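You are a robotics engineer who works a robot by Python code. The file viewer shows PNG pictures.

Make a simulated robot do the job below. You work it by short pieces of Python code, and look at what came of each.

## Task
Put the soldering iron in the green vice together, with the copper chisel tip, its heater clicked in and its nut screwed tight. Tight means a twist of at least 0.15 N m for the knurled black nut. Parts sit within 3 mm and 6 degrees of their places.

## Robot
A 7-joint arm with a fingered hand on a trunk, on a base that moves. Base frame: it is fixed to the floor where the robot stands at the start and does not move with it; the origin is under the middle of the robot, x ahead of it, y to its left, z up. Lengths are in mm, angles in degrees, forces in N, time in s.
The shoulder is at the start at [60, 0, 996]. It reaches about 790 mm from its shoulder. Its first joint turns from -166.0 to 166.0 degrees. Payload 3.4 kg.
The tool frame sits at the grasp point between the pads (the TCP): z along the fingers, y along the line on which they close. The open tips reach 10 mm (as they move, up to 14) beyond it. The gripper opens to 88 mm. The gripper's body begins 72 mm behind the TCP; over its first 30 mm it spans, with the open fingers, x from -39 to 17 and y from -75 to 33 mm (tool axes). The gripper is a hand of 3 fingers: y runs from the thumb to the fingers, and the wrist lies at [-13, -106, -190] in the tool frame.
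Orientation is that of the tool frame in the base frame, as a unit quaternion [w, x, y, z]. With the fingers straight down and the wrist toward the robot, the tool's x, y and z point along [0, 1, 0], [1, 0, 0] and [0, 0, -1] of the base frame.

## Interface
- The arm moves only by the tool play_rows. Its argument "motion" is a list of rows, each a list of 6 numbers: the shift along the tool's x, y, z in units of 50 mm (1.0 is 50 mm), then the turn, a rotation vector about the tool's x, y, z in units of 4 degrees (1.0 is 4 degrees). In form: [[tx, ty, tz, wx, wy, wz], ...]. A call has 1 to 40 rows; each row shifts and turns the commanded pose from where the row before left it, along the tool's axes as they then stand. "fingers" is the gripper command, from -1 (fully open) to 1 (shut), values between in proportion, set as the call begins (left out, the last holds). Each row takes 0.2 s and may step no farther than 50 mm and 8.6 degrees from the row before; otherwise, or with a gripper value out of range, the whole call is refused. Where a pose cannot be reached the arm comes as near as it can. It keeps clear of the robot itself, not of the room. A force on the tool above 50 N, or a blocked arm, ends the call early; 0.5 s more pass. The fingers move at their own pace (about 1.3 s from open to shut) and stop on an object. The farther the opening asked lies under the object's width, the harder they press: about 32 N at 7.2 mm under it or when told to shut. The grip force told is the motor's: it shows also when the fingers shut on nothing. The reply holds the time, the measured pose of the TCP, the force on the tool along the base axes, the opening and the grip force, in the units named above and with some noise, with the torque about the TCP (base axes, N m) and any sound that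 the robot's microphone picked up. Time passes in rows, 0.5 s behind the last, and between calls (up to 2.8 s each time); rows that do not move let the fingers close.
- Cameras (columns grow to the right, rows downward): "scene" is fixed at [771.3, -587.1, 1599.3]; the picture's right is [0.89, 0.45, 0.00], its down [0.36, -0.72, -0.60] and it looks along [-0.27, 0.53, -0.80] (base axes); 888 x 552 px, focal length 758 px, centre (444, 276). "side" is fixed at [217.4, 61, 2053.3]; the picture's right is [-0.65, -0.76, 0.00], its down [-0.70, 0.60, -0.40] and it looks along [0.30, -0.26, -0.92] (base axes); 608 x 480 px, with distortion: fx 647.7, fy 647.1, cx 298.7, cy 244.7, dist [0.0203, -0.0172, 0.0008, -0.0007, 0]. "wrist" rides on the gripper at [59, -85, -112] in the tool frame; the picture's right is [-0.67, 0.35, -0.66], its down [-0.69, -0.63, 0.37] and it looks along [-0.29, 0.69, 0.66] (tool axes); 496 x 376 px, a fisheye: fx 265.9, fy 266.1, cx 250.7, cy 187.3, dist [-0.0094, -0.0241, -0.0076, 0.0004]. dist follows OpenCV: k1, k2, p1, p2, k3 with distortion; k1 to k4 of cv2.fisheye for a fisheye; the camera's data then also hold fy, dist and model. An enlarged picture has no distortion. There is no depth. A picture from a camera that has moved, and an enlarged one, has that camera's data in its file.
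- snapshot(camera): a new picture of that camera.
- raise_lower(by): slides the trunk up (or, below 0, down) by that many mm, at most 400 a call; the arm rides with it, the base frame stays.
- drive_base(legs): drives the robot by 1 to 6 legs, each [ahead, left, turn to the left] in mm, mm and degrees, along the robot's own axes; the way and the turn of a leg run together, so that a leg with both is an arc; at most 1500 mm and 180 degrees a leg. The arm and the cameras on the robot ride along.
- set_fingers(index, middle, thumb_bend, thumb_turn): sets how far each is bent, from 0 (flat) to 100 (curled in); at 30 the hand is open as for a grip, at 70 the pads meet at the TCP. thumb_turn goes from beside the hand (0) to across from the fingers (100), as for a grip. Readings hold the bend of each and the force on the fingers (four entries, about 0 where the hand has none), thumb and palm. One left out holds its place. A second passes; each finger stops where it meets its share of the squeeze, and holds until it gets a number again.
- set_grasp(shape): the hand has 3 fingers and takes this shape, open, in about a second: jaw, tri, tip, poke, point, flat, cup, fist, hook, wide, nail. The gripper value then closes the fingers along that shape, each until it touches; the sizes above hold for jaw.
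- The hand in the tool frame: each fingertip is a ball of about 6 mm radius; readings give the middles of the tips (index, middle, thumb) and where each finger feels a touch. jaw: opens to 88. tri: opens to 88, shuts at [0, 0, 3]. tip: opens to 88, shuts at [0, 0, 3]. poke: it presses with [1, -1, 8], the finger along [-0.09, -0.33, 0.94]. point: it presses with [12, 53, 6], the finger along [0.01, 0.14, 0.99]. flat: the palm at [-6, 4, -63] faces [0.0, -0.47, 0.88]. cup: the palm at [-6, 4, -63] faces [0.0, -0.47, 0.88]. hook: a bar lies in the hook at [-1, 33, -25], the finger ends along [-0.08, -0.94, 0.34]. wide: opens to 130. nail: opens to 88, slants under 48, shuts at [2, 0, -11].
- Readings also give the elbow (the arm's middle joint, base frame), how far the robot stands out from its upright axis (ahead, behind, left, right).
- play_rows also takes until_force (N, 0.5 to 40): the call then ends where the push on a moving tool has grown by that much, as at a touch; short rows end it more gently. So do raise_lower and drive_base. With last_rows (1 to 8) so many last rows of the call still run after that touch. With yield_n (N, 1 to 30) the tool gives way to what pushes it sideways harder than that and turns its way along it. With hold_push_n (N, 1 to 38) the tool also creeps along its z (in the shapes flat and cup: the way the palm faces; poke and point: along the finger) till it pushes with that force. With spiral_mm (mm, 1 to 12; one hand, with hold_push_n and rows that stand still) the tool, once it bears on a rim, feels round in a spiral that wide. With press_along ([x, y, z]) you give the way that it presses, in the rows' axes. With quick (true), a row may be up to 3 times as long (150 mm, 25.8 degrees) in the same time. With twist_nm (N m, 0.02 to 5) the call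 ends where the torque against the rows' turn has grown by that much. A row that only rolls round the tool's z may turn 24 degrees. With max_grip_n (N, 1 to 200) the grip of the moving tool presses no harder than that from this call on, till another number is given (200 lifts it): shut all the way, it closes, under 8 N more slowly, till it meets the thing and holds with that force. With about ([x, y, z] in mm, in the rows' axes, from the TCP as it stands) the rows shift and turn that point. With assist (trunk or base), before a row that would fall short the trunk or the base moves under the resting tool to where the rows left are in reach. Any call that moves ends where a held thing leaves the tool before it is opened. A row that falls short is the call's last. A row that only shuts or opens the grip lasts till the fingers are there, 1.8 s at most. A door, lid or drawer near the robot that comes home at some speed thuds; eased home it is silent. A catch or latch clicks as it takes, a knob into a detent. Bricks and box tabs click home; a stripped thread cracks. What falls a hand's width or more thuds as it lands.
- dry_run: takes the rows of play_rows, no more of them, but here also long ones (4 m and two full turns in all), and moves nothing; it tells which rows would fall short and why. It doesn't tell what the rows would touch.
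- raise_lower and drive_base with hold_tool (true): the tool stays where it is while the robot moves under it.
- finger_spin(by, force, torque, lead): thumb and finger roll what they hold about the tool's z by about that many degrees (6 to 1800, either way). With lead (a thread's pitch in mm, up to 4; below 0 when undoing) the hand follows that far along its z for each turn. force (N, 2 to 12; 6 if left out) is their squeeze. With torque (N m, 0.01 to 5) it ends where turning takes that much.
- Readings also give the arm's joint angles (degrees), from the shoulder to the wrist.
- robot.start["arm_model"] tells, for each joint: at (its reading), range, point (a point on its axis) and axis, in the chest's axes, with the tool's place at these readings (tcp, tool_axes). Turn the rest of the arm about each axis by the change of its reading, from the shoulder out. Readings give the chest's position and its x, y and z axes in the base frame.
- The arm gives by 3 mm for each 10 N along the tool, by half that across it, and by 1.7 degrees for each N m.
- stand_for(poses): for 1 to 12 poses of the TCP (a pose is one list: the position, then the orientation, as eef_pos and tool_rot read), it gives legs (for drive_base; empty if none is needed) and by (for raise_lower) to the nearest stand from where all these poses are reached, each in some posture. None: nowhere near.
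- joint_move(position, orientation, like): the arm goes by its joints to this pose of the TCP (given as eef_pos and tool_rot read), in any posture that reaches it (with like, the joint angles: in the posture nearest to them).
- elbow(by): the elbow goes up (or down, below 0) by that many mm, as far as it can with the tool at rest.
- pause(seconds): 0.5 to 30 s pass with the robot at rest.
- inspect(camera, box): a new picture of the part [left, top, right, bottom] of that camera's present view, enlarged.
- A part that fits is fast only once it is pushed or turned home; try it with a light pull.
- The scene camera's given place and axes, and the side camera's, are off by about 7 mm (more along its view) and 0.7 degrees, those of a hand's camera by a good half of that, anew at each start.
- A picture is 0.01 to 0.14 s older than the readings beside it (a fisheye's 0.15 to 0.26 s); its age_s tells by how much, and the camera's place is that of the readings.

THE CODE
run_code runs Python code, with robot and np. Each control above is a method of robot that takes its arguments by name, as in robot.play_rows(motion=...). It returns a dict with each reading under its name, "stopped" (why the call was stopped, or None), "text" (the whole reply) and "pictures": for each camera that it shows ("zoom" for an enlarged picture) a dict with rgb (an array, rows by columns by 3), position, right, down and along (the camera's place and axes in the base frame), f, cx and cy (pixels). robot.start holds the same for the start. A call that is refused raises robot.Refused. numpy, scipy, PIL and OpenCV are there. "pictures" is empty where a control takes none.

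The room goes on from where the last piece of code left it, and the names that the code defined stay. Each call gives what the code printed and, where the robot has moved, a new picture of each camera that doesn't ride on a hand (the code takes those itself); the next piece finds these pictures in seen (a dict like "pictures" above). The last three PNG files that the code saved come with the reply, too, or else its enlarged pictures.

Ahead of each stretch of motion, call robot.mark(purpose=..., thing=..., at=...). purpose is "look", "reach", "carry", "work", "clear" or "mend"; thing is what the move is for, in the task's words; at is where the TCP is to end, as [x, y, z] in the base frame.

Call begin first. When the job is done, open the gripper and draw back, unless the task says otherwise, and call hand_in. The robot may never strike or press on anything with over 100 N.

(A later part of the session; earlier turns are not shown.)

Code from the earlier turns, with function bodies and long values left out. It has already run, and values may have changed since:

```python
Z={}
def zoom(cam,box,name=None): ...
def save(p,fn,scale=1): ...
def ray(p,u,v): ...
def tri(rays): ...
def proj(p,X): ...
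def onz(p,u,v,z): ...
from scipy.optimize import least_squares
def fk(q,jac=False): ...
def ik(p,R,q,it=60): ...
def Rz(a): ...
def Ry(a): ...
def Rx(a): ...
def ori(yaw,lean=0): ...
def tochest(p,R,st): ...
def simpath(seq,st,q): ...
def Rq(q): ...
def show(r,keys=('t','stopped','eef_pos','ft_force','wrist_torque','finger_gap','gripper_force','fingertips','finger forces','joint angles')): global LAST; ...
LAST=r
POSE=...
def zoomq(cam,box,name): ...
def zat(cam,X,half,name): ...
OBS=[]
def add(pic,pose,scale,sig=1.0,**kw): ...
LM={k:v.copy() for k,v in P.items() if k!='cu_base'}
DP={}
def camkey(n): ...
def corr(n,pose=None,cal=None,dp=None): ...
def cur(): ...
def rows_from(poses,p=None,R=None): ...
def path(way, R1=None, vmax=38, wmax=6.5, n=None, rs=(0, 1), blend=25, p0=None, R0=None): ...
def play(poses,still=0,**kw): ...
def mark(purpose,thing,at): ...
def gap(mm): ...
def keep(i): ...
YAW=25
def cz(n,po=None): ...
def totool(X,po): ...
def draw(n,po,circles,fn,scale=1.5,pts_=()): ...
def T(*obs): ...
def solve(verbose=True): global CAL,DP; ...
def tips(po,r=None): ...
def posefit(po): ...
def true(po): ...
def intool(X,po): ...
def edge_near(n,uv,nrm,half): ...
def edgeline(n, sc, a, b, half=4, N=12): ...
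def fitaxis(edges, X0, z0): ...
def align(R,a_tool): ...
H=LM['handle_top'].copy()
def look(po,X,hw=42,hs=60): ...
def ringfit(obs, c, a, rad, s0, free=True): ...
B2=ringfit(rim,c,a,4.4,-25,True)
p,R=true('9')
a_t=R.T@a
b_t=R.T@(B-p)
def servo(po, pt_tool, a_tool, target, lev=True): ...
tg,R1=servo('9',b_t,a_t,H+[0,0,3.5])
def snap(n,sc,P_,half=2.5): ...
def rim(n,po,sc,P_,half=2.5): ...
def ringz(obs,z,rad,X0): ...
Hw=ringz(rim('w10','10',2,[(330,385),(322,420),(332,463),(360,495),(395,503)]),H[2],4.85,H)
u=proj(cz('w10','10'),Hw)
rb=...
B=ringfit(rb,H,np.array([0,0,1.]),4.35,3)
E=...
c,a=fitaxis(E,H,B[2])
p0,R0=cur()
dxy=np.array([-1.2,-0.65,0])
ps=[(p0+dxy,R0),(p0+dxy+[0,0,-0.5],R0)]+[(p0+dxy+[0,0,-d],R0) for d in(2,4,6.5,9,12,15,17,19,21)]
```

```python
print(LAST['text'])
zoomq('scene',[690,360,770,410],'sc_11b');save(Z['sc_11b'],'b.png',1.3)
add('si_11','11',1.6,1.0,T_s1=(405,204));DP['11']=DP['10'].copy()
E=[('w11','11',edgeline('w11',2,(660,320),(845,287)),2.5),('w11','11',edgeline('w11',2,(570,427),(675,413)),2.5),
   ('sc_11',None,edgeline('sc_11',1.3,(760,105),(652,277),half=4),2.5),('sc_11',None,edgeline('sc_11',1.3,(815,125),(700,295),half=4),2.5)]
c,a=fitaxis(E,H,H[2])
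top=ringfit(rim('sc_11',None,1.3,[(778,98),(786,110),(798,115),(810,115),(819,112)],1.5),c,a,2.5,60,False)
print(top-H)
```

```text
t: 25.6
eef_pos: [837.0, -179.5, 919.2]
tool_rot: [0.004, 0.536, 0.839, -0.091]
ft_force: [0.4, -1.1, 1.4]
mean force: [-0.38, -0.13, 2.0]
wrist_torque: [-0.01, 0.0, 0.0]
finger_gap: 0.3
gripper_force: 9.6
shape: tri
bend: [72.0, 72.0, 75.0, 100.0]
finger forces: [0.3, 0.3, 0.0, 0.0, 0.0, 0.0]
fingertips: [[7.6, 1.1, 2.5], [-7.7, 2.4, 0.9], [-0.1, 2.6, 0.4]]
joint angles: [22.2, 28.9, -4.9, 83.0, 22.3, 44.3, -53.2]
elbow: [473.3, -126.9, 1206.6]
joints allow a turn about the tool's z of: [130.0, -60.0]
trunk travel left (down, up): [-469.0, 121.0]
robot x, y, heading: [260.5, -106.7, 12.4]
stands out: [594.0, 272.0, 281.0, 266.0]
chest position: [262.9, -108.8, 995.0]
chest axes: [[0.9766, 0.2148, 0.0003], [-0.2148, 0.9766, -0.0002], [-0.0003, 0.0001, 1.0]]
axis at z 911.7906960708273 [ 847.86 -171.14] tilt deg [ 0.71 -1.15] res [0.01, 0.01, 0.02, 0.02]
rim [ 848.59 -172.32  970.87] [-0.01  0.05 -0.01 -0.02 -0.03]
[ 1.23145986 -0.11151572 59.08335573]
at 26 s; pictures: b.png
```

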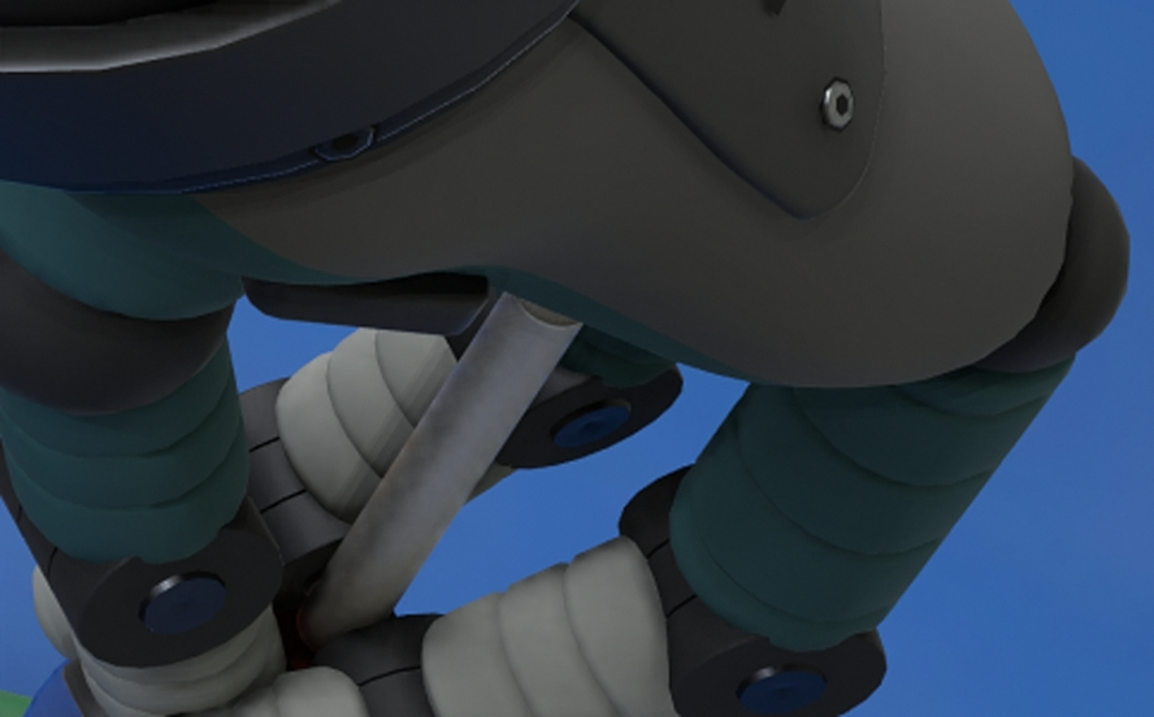

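```python
Rp=ori(YAW)@Rx(-10);print(Rp@[-0.09,-0.33,0.94])
tg=np.array([H[0],H[1],984.])-Rp@[1,-1,8]
mark('mend','heater',tg)
p0,R0=cur()
ps=[(p0+[0,0,1],R0),(p0+[0,0,2.5],R0)]
ps+=path([[846,-173,935],tg],Rp,n=8,blend=10,rs=(0.1,1),p0=ps[-1][0],R0=R0)
for p,R in ps:print(np.round(p,1),np.round(R.T@(np.array([H[0],H[1],972])-p),1))
r=play(ps,still=1,fingers=gap(40))
```

```text
[-0.10856623 -0.14992928 -0.98302319]
[ 837.  -179.5  920.2] [ -3.3   4.6 -53. ]
[ 837.  -179.5  921.7] [ -3.1   4.8 -51.6]
[ 838.6 -178.3  924.1] [ -3.2   3.2 -48.8]
[ 842.9 -175.3  930.6] [ -3.2  -0.  -41.6]
[ 846.  -173.1  941.7] [ -2.1  -0.6 -30.3]
[ 846.5 -173.1  955.2] [ -0.5   1.1 -16.8]
[ 846.8 -173.2  968.7] [ 0.5  1.1 -3.2]
[ 847.1 -173.2  980.5] [ 1.  -0.4  8.5]
[ 847.3 -173.3  988.9] [ 1.  -2.2 16.7]
[ 847.4 -173.3  992.1] [ 1.  -3.1 19.8]
{'t': 28.1, 'stopped': None, 'eef_pos': [846.4, -172.0, 992.3], 'ft_force': [0.6, -0.3, 0.2], 'wrist_torque': [-0.01, 0.0, 0.0], 'finger_gap': 41.5, 'gripper_force': 0.1, 'fingertips': [[6.7, 26.7, 2.7], [-7.2, 26.0, 2.5], [0.7, -26.9, 3.1]], 'finger forces': [0.0, 0.0, 0.0, 0.0, 0.0, 0.0], 'joint angles': [35.2, 21.5, 4.1, 86.7, 44.4, 44.4, -69.4]}
  rot vs down (deg): [25.06 -9.83  0.14]
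  | joints allow a turn about the tool's z of: [140.0, -60.0]
at 28 s; pictures: scene, side
```

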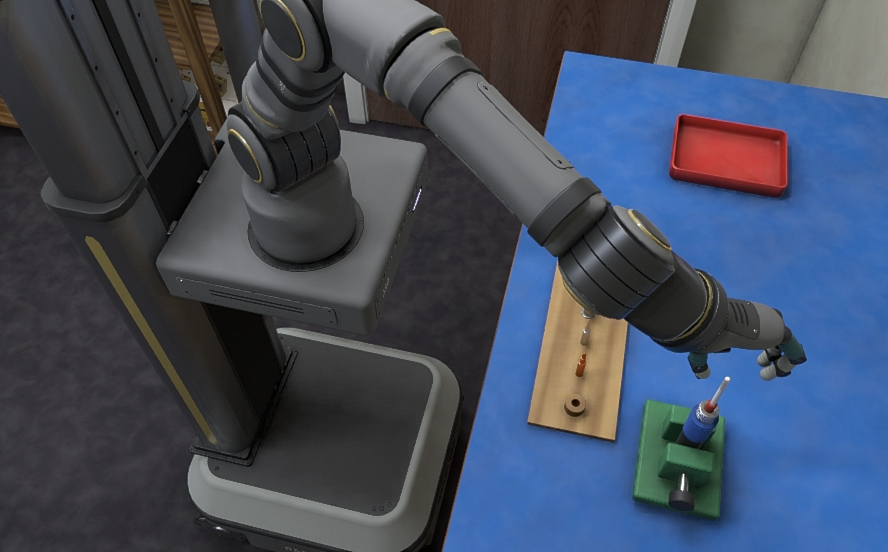

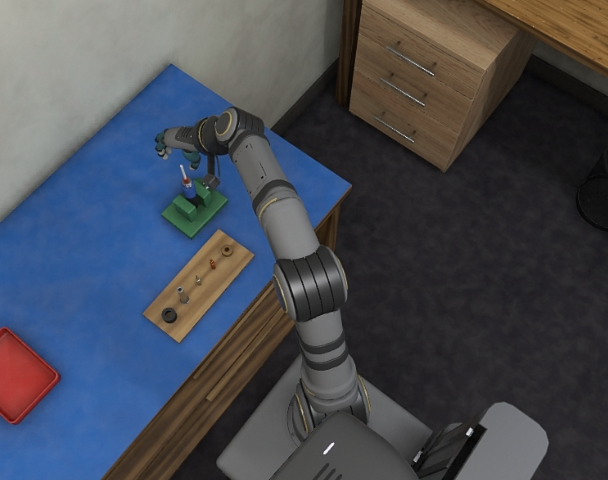

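```python
mark('work','heater',[847,-173,976])
r=robot.set_grasp(shape='poke');show(r)
keep('12');look('12',H+[0,0,42],hw=55,hs=60)
```

```text
{'t': 29.7, 'stopped': None, 'eef_pos': [846.3, -171.9, 992.4], 'ft_force': [0.4, -0.9, -1.1], 'wrist_torque': [0.0, -0.02, 0.01], 'finger_gap': 0.0, 'gripper_force': 0.0, 'fingertips': [[1.0, 6.7, 3.5], [-7.7, -2.3, -34.8], [8.3, 0.9, -31.8]], 'finger forces': [0.0, 0.0, 0.1, 0.0, 0.1, 0.0], 'joint angles': [35.3, 21.4, 4.1, 86.7, 44.4, 44.5, -69.4]}
  rot vs down (deg): [25.06 -9.93  0.2 ]
at 30 s; pictures: scene, side, a.png, b.png, c.png
```

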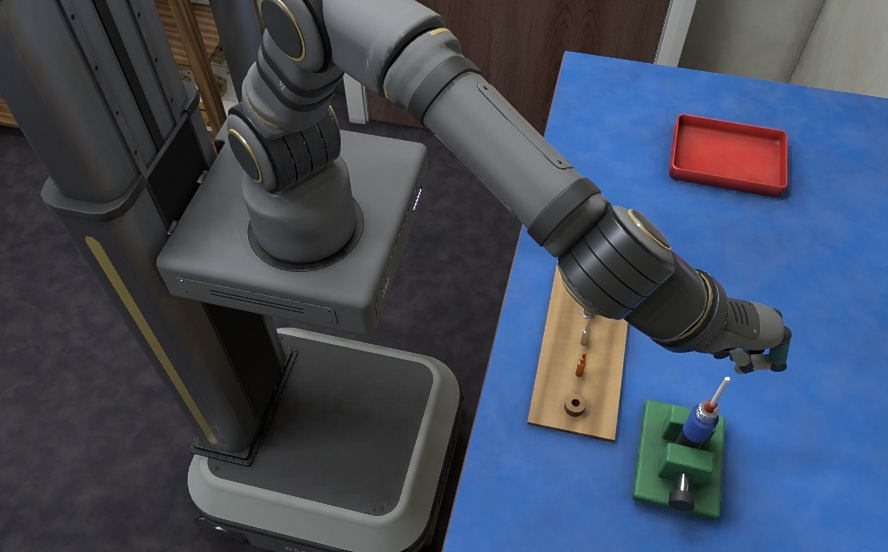

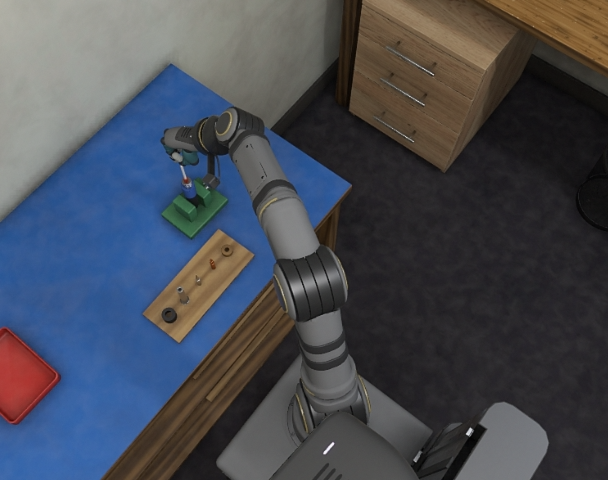

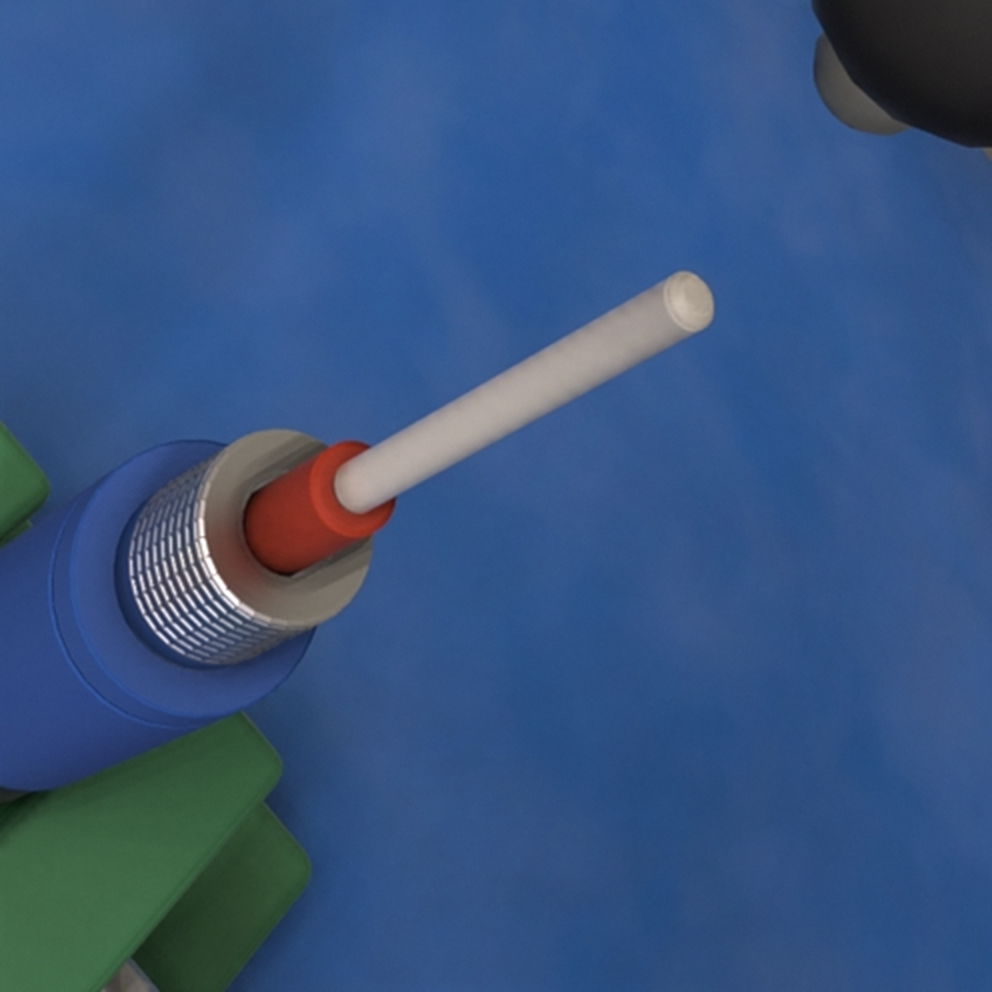

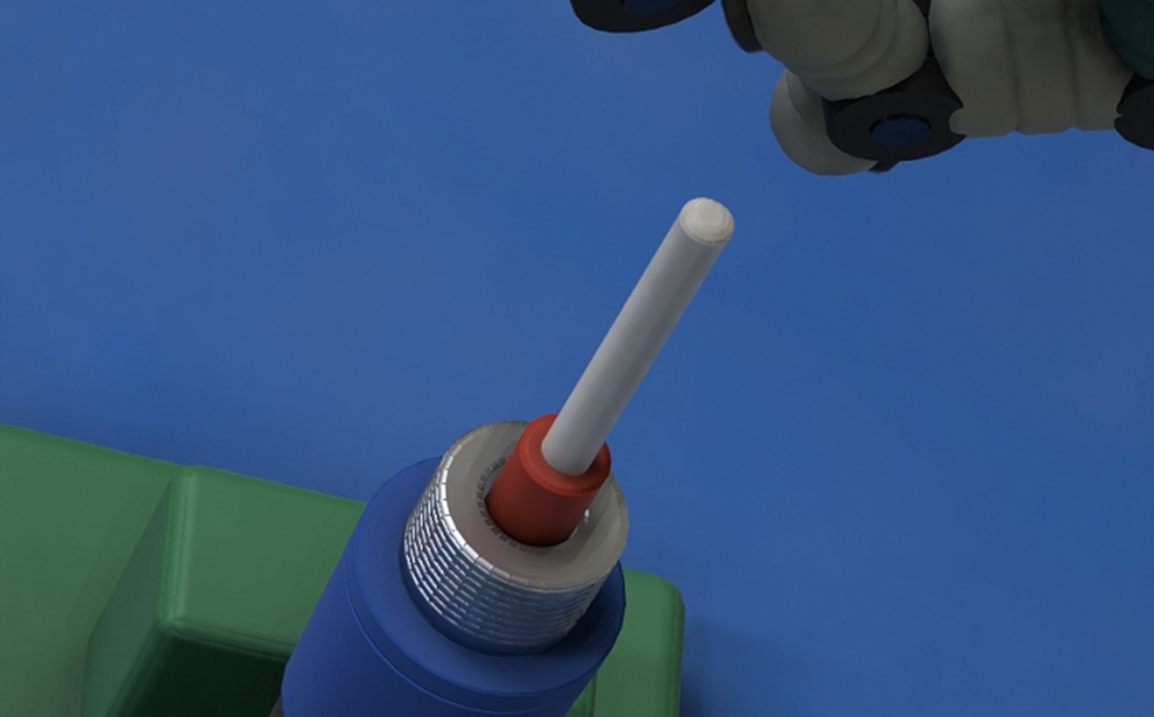

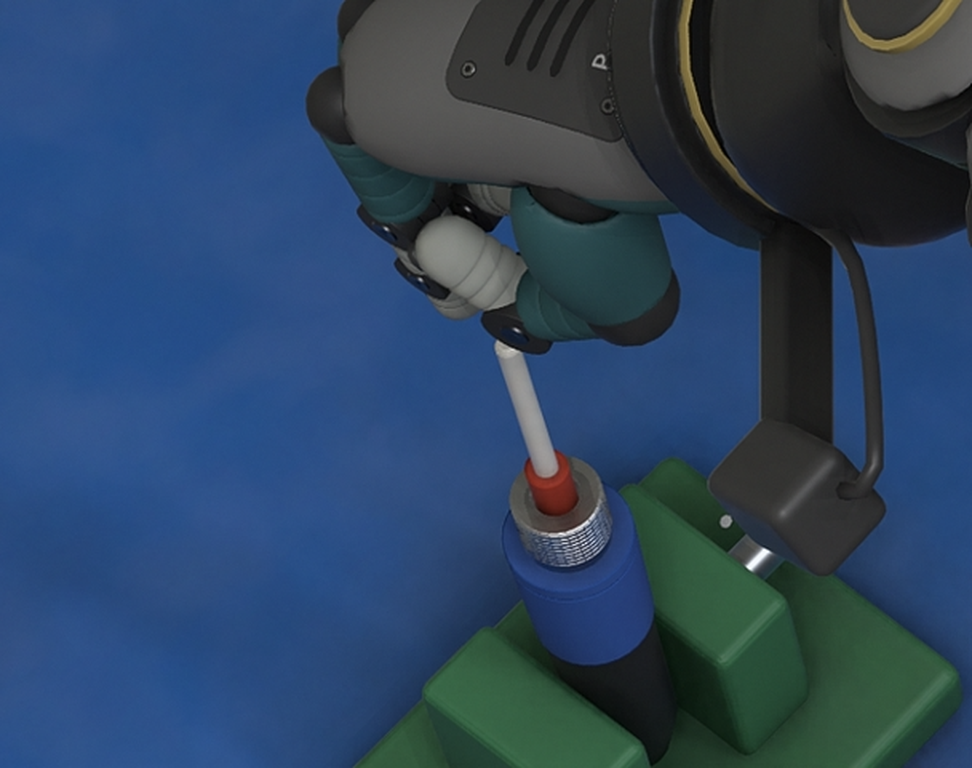

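```python
Xt=T(('sc_12',None,1.3,709,217),('si_12',None,1.6,507,347))
Xr=T(('sc_12',None,1.3,568,452),('si_12',None,1.6,547,468))
LM['htop3']=Xt;LM['rtop3']=Xr
tips('12')
add('sc_12','12',1.3,1.2,htop3=(709,217),rtop3=(568,452),handle_top=(534,504));add('si_12','12',1.6,1.0,htop3=(507,347),rtop3=(547,468),T_s1=(468,69),T_s4=(608,106))
add('w12','12',2,1.0,htop3=(692,300),rtop3=(357,487),handle_top=(286,527))
add('sc_12','12',1.3,4,F_i12=(825,120));add('si_12','12',1.6,3,F_i12=(456,292));add('w12','12',2,5,F_i12=(877,68))
posefit('12')
Xt=T(('sc_12',None,1.3,709,217),('si_12',None,1.6,507,347),('w12','12',2,692,300))
Xf=T(('sc_12',None,1.3,825,120),('si_12',None,1.6,456,292),('w12','12',2,877,68))
p,R=true('12');print(p+R@LAST['fingertips'][0],Xt-H,Xr-H)
```

```text
[ 847.3 -171.9  972.1] [0.18 0.18]
[ 847.4 -172.1  923.1] [0.21 0.21]
pose 12 [ 1.22  0.17 -0.04 -0.09  0.12 -0.02]
   [('w12', 'handle_top', [2.3, -0.8]), ('sc_12', 'F_i12', [3.1, -0.7]), ('w12', 'F_i12', [-2.0, 7.4])]
[ 847.3 -171.9  972.2] [0.16 0.21 0.06]
[ 853.  -166.7  992.4] [3.17 1.26 4.2 ]
[ 853.61545861 -167.7670773   990.04980719] [-0.06218278  0.29503871 60.39141775] [ 0.06049304  0.13699081 11.32994862]
at 30 s; pictures: none, as the robot has not moved
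```

```python
r=robot.pause(seconds=0.5);show(r)
```

```text
{'t': 30.2, 'stopped': None, 'eef_pos': [846.3, -171.9, 992.4], 'ft_force': [0.5, 0.3, 0.6], 'wrist_torque': [-0.03, 0.05, 0.01], 'finger_gap': 0.0, 'gripper_force': 0.0, 'fingertips': [[1.6, 1.3, 3.4], [-8.2, -3.1, -39.2], [5.3, -2.8, -34.1]], 'finger forces': [0.1, 0.0, 0.0, 0.0, 0.0, 0.0], 'joint angles': [35.2, 21.5, 4.1, 86.7, 44.4, 44.5, -69.4]}
  rot vs down (deg): [25.06 -9.93  0.2 ]
  | mean force: [-0.05, -0.21, 0.25]
at 30 s; pictures: scene, side
```

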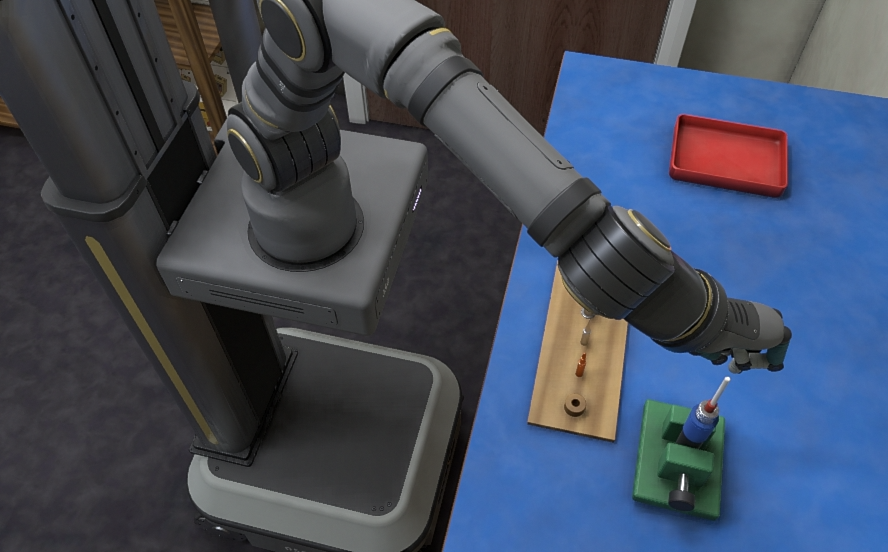

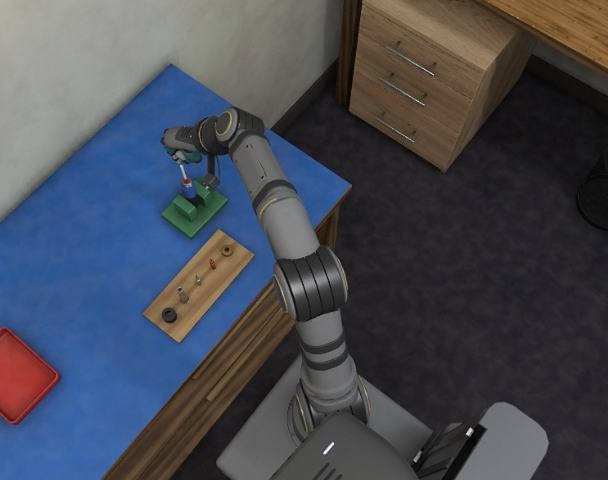

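```python
p,R=true('12');f=p+R@LAST['fingertips'][0];d=Xt-f;print(d)
p0,R0=cur();dxy=np.r_[d[:2],0]
mark('work','heater',p0+dxy+[0,0,-18])
ps=[(p0+dxy*min(1,z/6)+[0,0,-z],R0) for z in(3,7,10,12,13.5,15,16.5,18,19.5,21,22.5,24,25.5)]
r=play(ps,still=2,until_force=16)
print(r['text'])
keep('13');look('13',H+[0,0,42],hw=55,hs=60)
```

```text
[ -1.22407534  -2.43356771 -17.05036029]
{'t': 33.5, 'stopped': "stopped in row 14: the force on the tool changed by as much as was asked; the commanded pose now lies on the row's line, as far along as the tool got", 'eef_pos': [847.7, -175.5, 977.4], 'ft_force': [-0.8, 0.7, 3.7], 'wrist_torque': [0.02, 0.01, -0.03], 'finger_gap': 0.0, 'gripper_force': 0.1, 'fingertips': [[2.1, -0.2, 3.1], [-8.2, -3.1, -39.2], [5.3, -2.8, -34.1]], 'finger forces': [4.6, 0.0, 0.0, 0.1, 0.0, 0.0], 'joint angles': [36.5, 22.4, 5.1, 88.5, 46.8, 42.4, -73.1]}
  rot vs down (deg): [ 25.02 -10.38  -0.06]
  | joints allow a turn about the tool's z of: [140.0, -60.0]
  | heard: snap
t: 33.5
eef_pos: [847.7, -175.5, 977.4]
tool_rot: [0.049, 0.535, 0.84, 0.076]
ft_force: [-0.8, 0.7, 3.7]
wrist_torque: [0.02, 0.01, -0.03]
finger_gap: 0.0
gripper_force: 0.1
shape: poke
bend: [71.0, 93.0, 100.0, 100.0]
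finger forces: [4.6, 0.0, 0.0, 0.1, 0.0, 0.0]
fingertips: [[2.1, -0.2, 3.1], [-8.2, -3.1, -39.2], [5.3, -2.8, -34.1]]
touch: [[1.6, -1.1, 6.2], -, -]
joint angles: [36.5, 22.4, 5.1, 88.5, 46.8, 42.4, -73.1]
elbow: [441.9, -148.5, 1226.3]
joints allow a turn about the tool's z of: [140.0, -60.0]
trunk travel left (down, up): [-469.0, 121.0]
robot x, y, heading: [260.5, -106.7, 12.4]
stands out: [591.0, 273.0, 281.0, 285.0]
chest position: [262.6, -108.8, 994.8]
chest axes: [[0.9766, 0.2148, 0.0006], [-0.2148, 0.9766, -0.0003], [-0.0007, 0.0002, 1.0]]
heard: snap
stopped in row 14: the force on the tool changed by as much as was asked; the commanded pose now lies on the row's line, as far along as the tool got
at 34 s; pictures: scene, side, a.png, b.png, c.png
```

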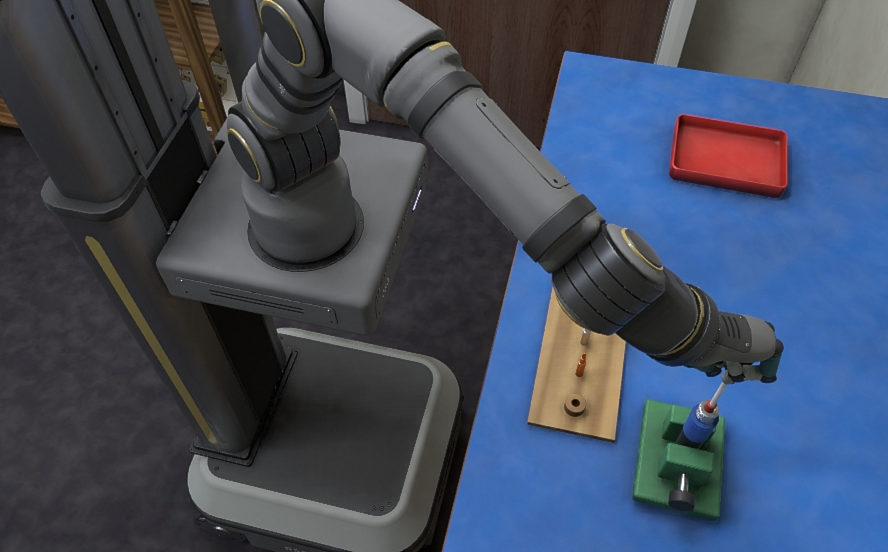

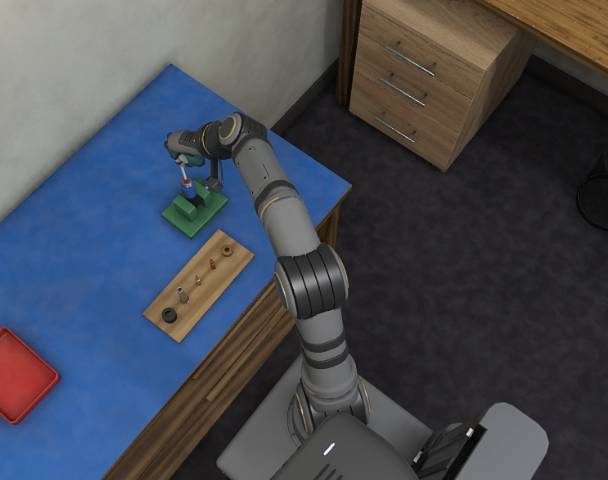

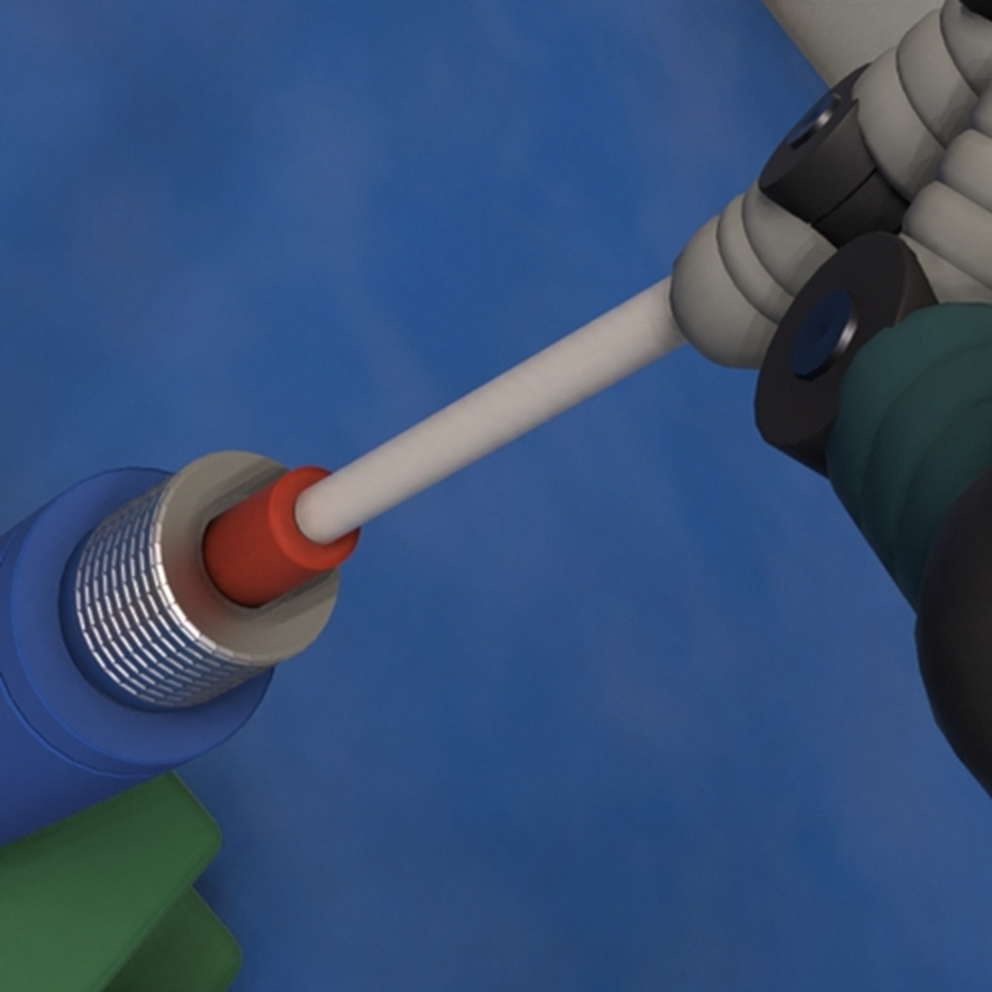

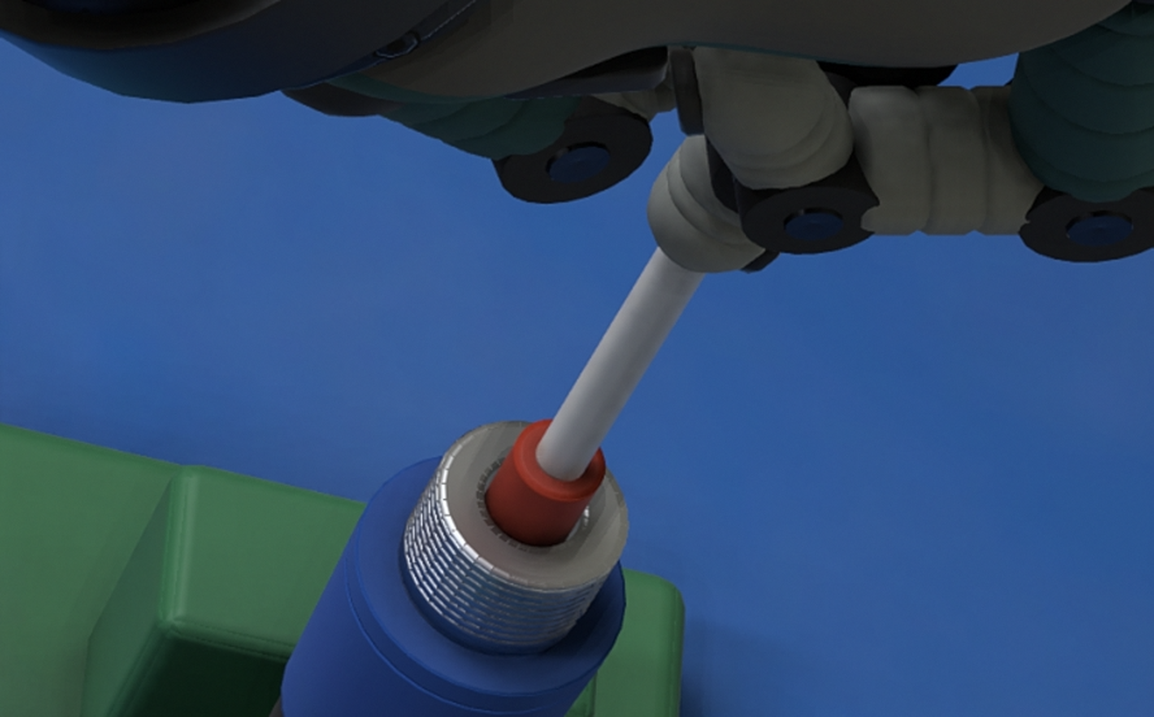

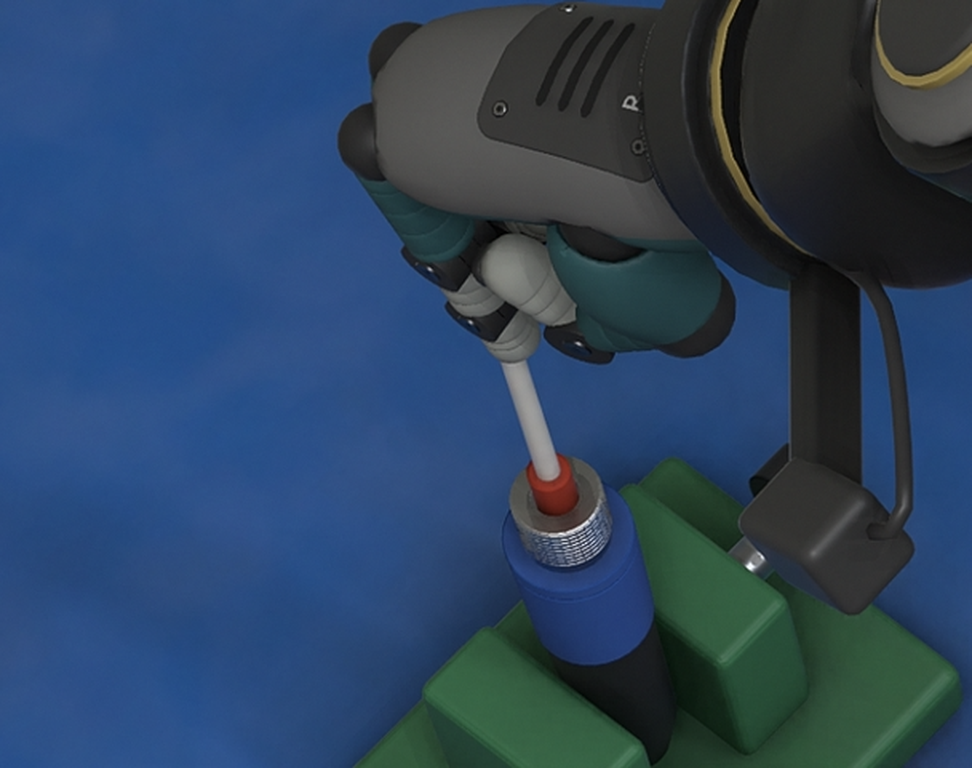

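```python
Xr2=T(('sc_13',None,1.3,562,459),('si_13',None,1.6,548,472));print(Xr2-Xr)
mark('clear','heater',[844.5,-173.5,990])
r=play(path([[847,-175,985],[844.5,-173.5,990]],ori(YAW),n=3,blend=4,rs=(0.2,1)))
mark('reach','heater',[844.4,-173.5,922.6])
r=robot.set_grasp(shape='tri');show(r)
r=play(path([[844.4,-173.5,922.6]],ori(YAW),n=6),still=2,fingers=gap(22))
keep('14');look('14',H+[0,0,14])
```

```text
[ 847.3 -172.1  921.5] [0.13 0.13]
[-0.07355284  0.02380596 -1.62692369]
{'t': 34.7, 'stopped': None, 'eef_pos': [844.6, -173.6, 987.6], 'ft_force': [0.3, 0.3, 0.1], 'wrist_torque': [0.0, -0.02, -0.03], 'finger_gap': 0.0, 'gripper_force': 0.0, 'fingertips': [[1.0, -1.0, 1.8], [-8.2, -3.0, -40.3], [5.3, -2.8, -34.1]], 'finger forces': [0.0, 0.0, 0.0, 0.0, 0.1, 0.1], 'joint angles': [29.3, 25.6, -0.4, 77.7, 31.3, 52.1, -56.4]}
  rot vs down (deg): [25.32 -0.1   0.06]
  | joints allow a turn about the tool's z of: [130.0, -50.0]
{'t': 35.6, 'stopped': None, 'eef_pos': [844.6, -173.5, 987.5], 'ft_force': [0.5, 0.8, 0.4], 'wrist_torque': [0.03, -0.01, 0.04], 'finger_gap': 79.8, 'gripper_force': 0.0, 'fingertips': [[5.9, 48.5, 2.7], [-8.4, 45.7, 3.8], [-0.4, -47.3, 2.0]], 'finger forces': [0.0, 0.0, 0.0, 0.1, 0.0, 0.0], 'joint angles': [29.2, 25.6, -0.4, 77.7, 31.3, 52.1, -56.4]}
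  rot vs down (deg): [25.32 -0.1   0.06]
{'t': 37.5, 'stopped': None, 'eef_pos': [845.5, -173.9, 923.4], 'ft_force': [0.6, -0.1, -0.2], 'wrist_torque': [0.03, 0.0, -0.01], 'finger_gap': 22.0, 'gripper_force': 0.1, 'fingertips': [[7.1, 16.8, 3.2], [-7.4, 16.5, 3.7], [0.4, -17.6, 2.8]], 'finger forces': [0.0, 0.0, 0.1, 0.0, 0.1, 0.0], 'joint angles': [30.9, 28.6, 1.7, 85.4, 35.2, 42.5, -63.2]}
  rot vs down (deg): [24.75  0.06  0.1 ]
  | mean force: [-0.02, -0.14, -0.08]
  | joints allow a turn about the tool's z of: [140.0, -60.0]
at 38 s; pictures: scene, side, a.png, b.png, c.png
```

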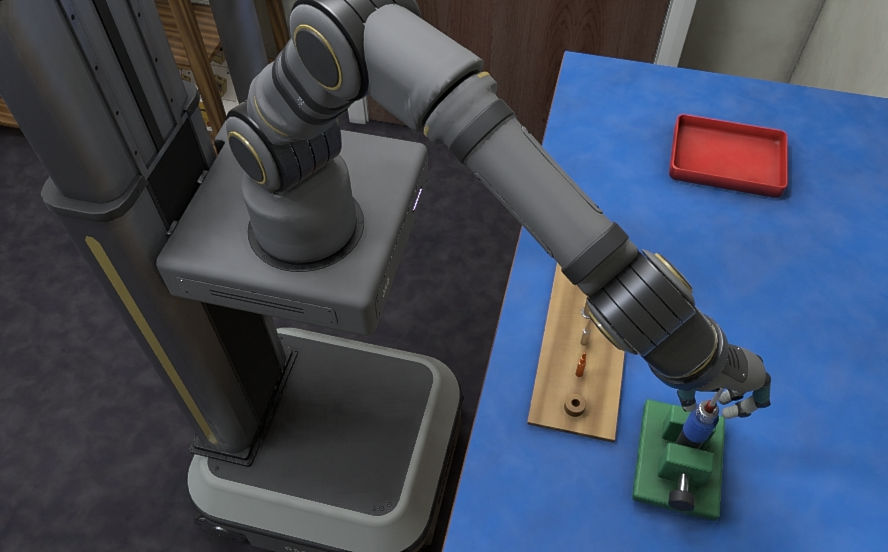

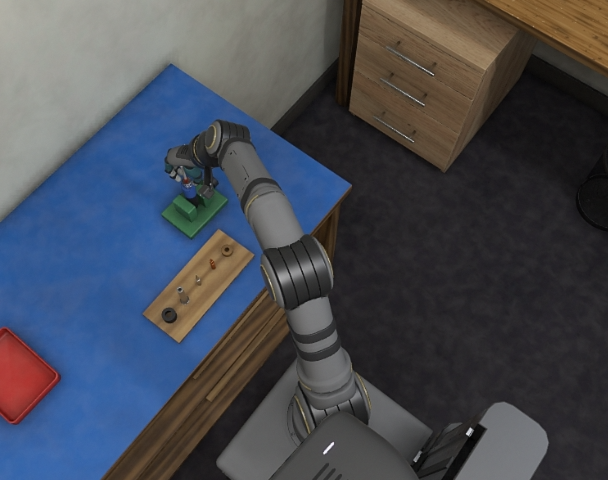

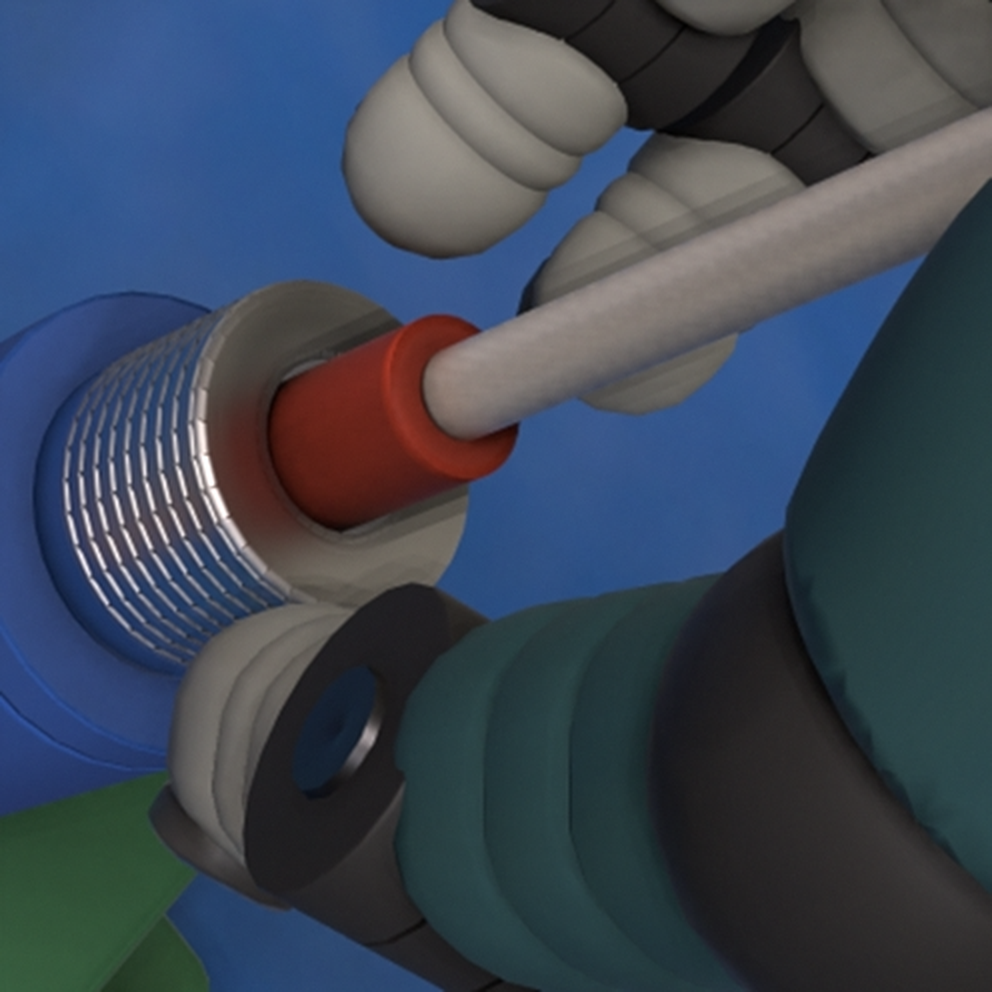

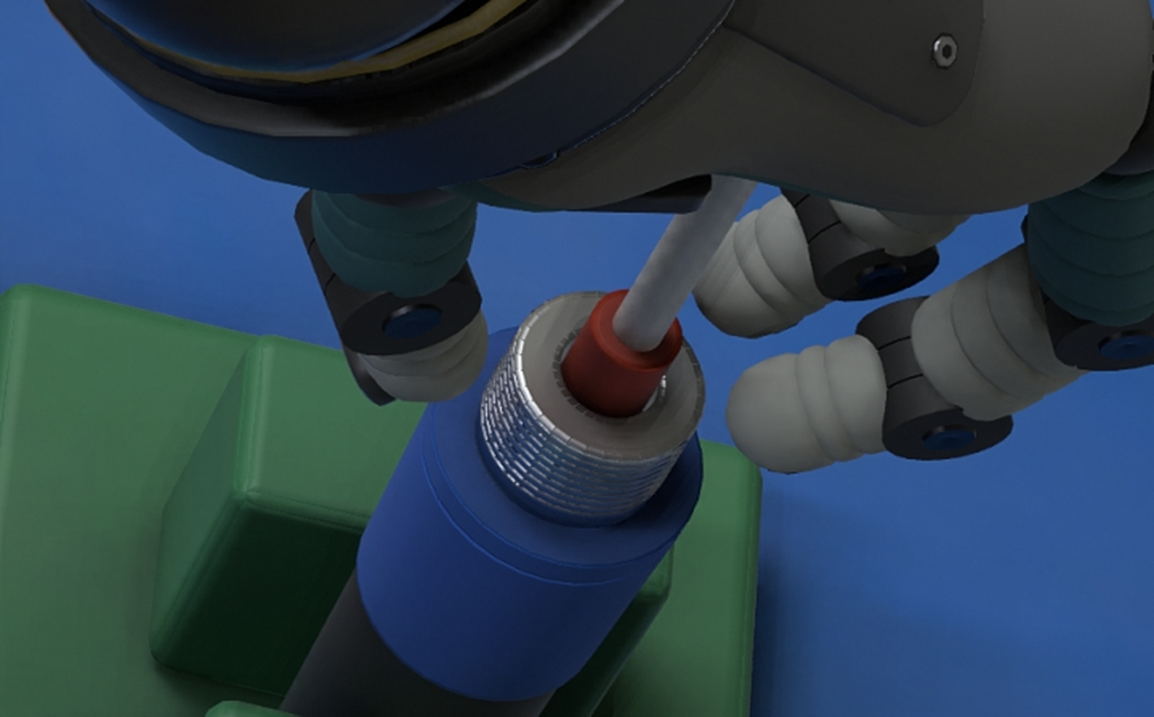

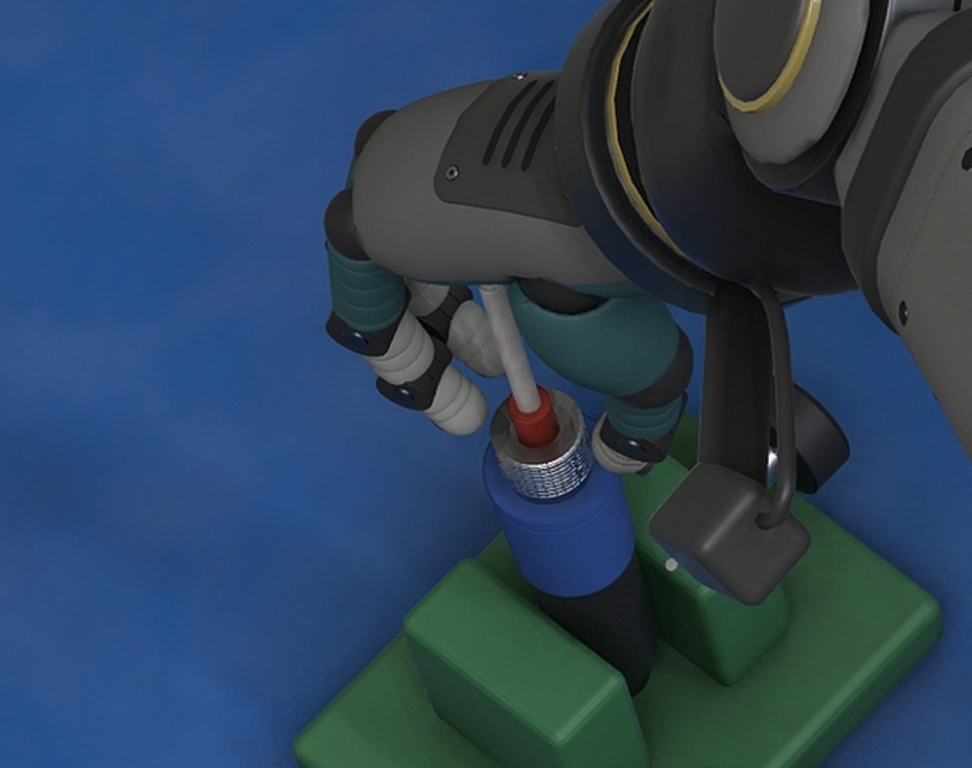

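```python
LM['rtop4']=Xr2
add('w14','14',2,1.0,rtop4=(455,396),handle_top=(334,440));add('sc_14','14',1.3,1.2,T_s2=(945,50),rtop4=(638,330));add('si_14','14',1.6,1.0,T_s1=(452,173),T_s2=(519,76))
posefit('14');print(np.round(intool(Xr2,'14'),1))
mark('work','heater',[845.5,-173.9,923])
e=intool(Xr2,'14')
r=robot.play_rows(motion=[[(e[0]-0.0)/50,(e[1]-2.3)/50,(e[2]-0.3)/50,0,0,0]]+[[0]*6]*4,fingers=1,max_grip_n=5);show(r)
r=robot.play_rows(motion=[[0,0,-0.5/50,0,0,0]]*7+[[0]*6]*2,until_force=2.5);show(r)
keep('15');look('15',H+[0,0,14])
```

```text
pose 14 [ 1.21 -0.52 -0.45 -0.21 -1.26 -0.12]
   [('w14', 'rtop4', [-0.6, -2.2]), ('w14', 'handle_top', [2.3, 1.8]), ('si_14', 'T_s2', [0.2, -1.7])]
[1.9 1.5 1.5]
{'t': 39.2, 'stopped': None, 'eef_pos': [842.9, -173.3, 921.8], 'ft_force': [0.8, 1.4, -0.4], 'wrist_torque': [0.01, 0.0, 0.0], 'finger_gap': 1.4, 'gripper_force': 4.6, 'fingertips': [[6.4, 4.8, 2.6], [-7.5, 9.7, 4.4], [0.3, -4.1, 1.0]], 'finger forces': [2.2, 4.0, 0.0, 0.1, 3.5, 0.1], 'joint angles': [30.8, 28.2, 1.9, 86.2, 35.3, 42.1, -63.3]}
  rot vs down (deg): [24.75  0.    0.  ]
  | mean force: [1.02, 0.54, 0.0]
  | joints allow a turn about the tool's z of: [140.0, -60.0]
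{'t': 41.2, 'stopped': "stopped in row 8: the force on the tool changed by as much as was asked; the commanded pose now lies on the row's line, as far along as the tool got", 'eef_pos': [843.2, -172.4, 923.5], 'ft_force': [0.1, -0.6, 0.6], 'wrist_torque': [0.02, 0.01, 0.02], 'finger_gap': 2.3, 'gripper_force': 4.7, 'fingertips': [[8.4, 5.2, 3.3], [-7.5, 10.2, 3.7], [0.3, -4.1, 1.0]], 'finger forces': [1.2, 2.8, 0.0, 0.0, 3.3, 0.1], 'joint angles': [30.8, 28.2, 1.8, 86.0, 35.2, 42.2, -63.1]}
  rot vs down (deg): [24.75  0.    0.  ]
  | joints allow a turn about the tool's z of: [140.0, -60.0]
at 41 s; pictures: scene, side, a.png, b.png, c.png
```

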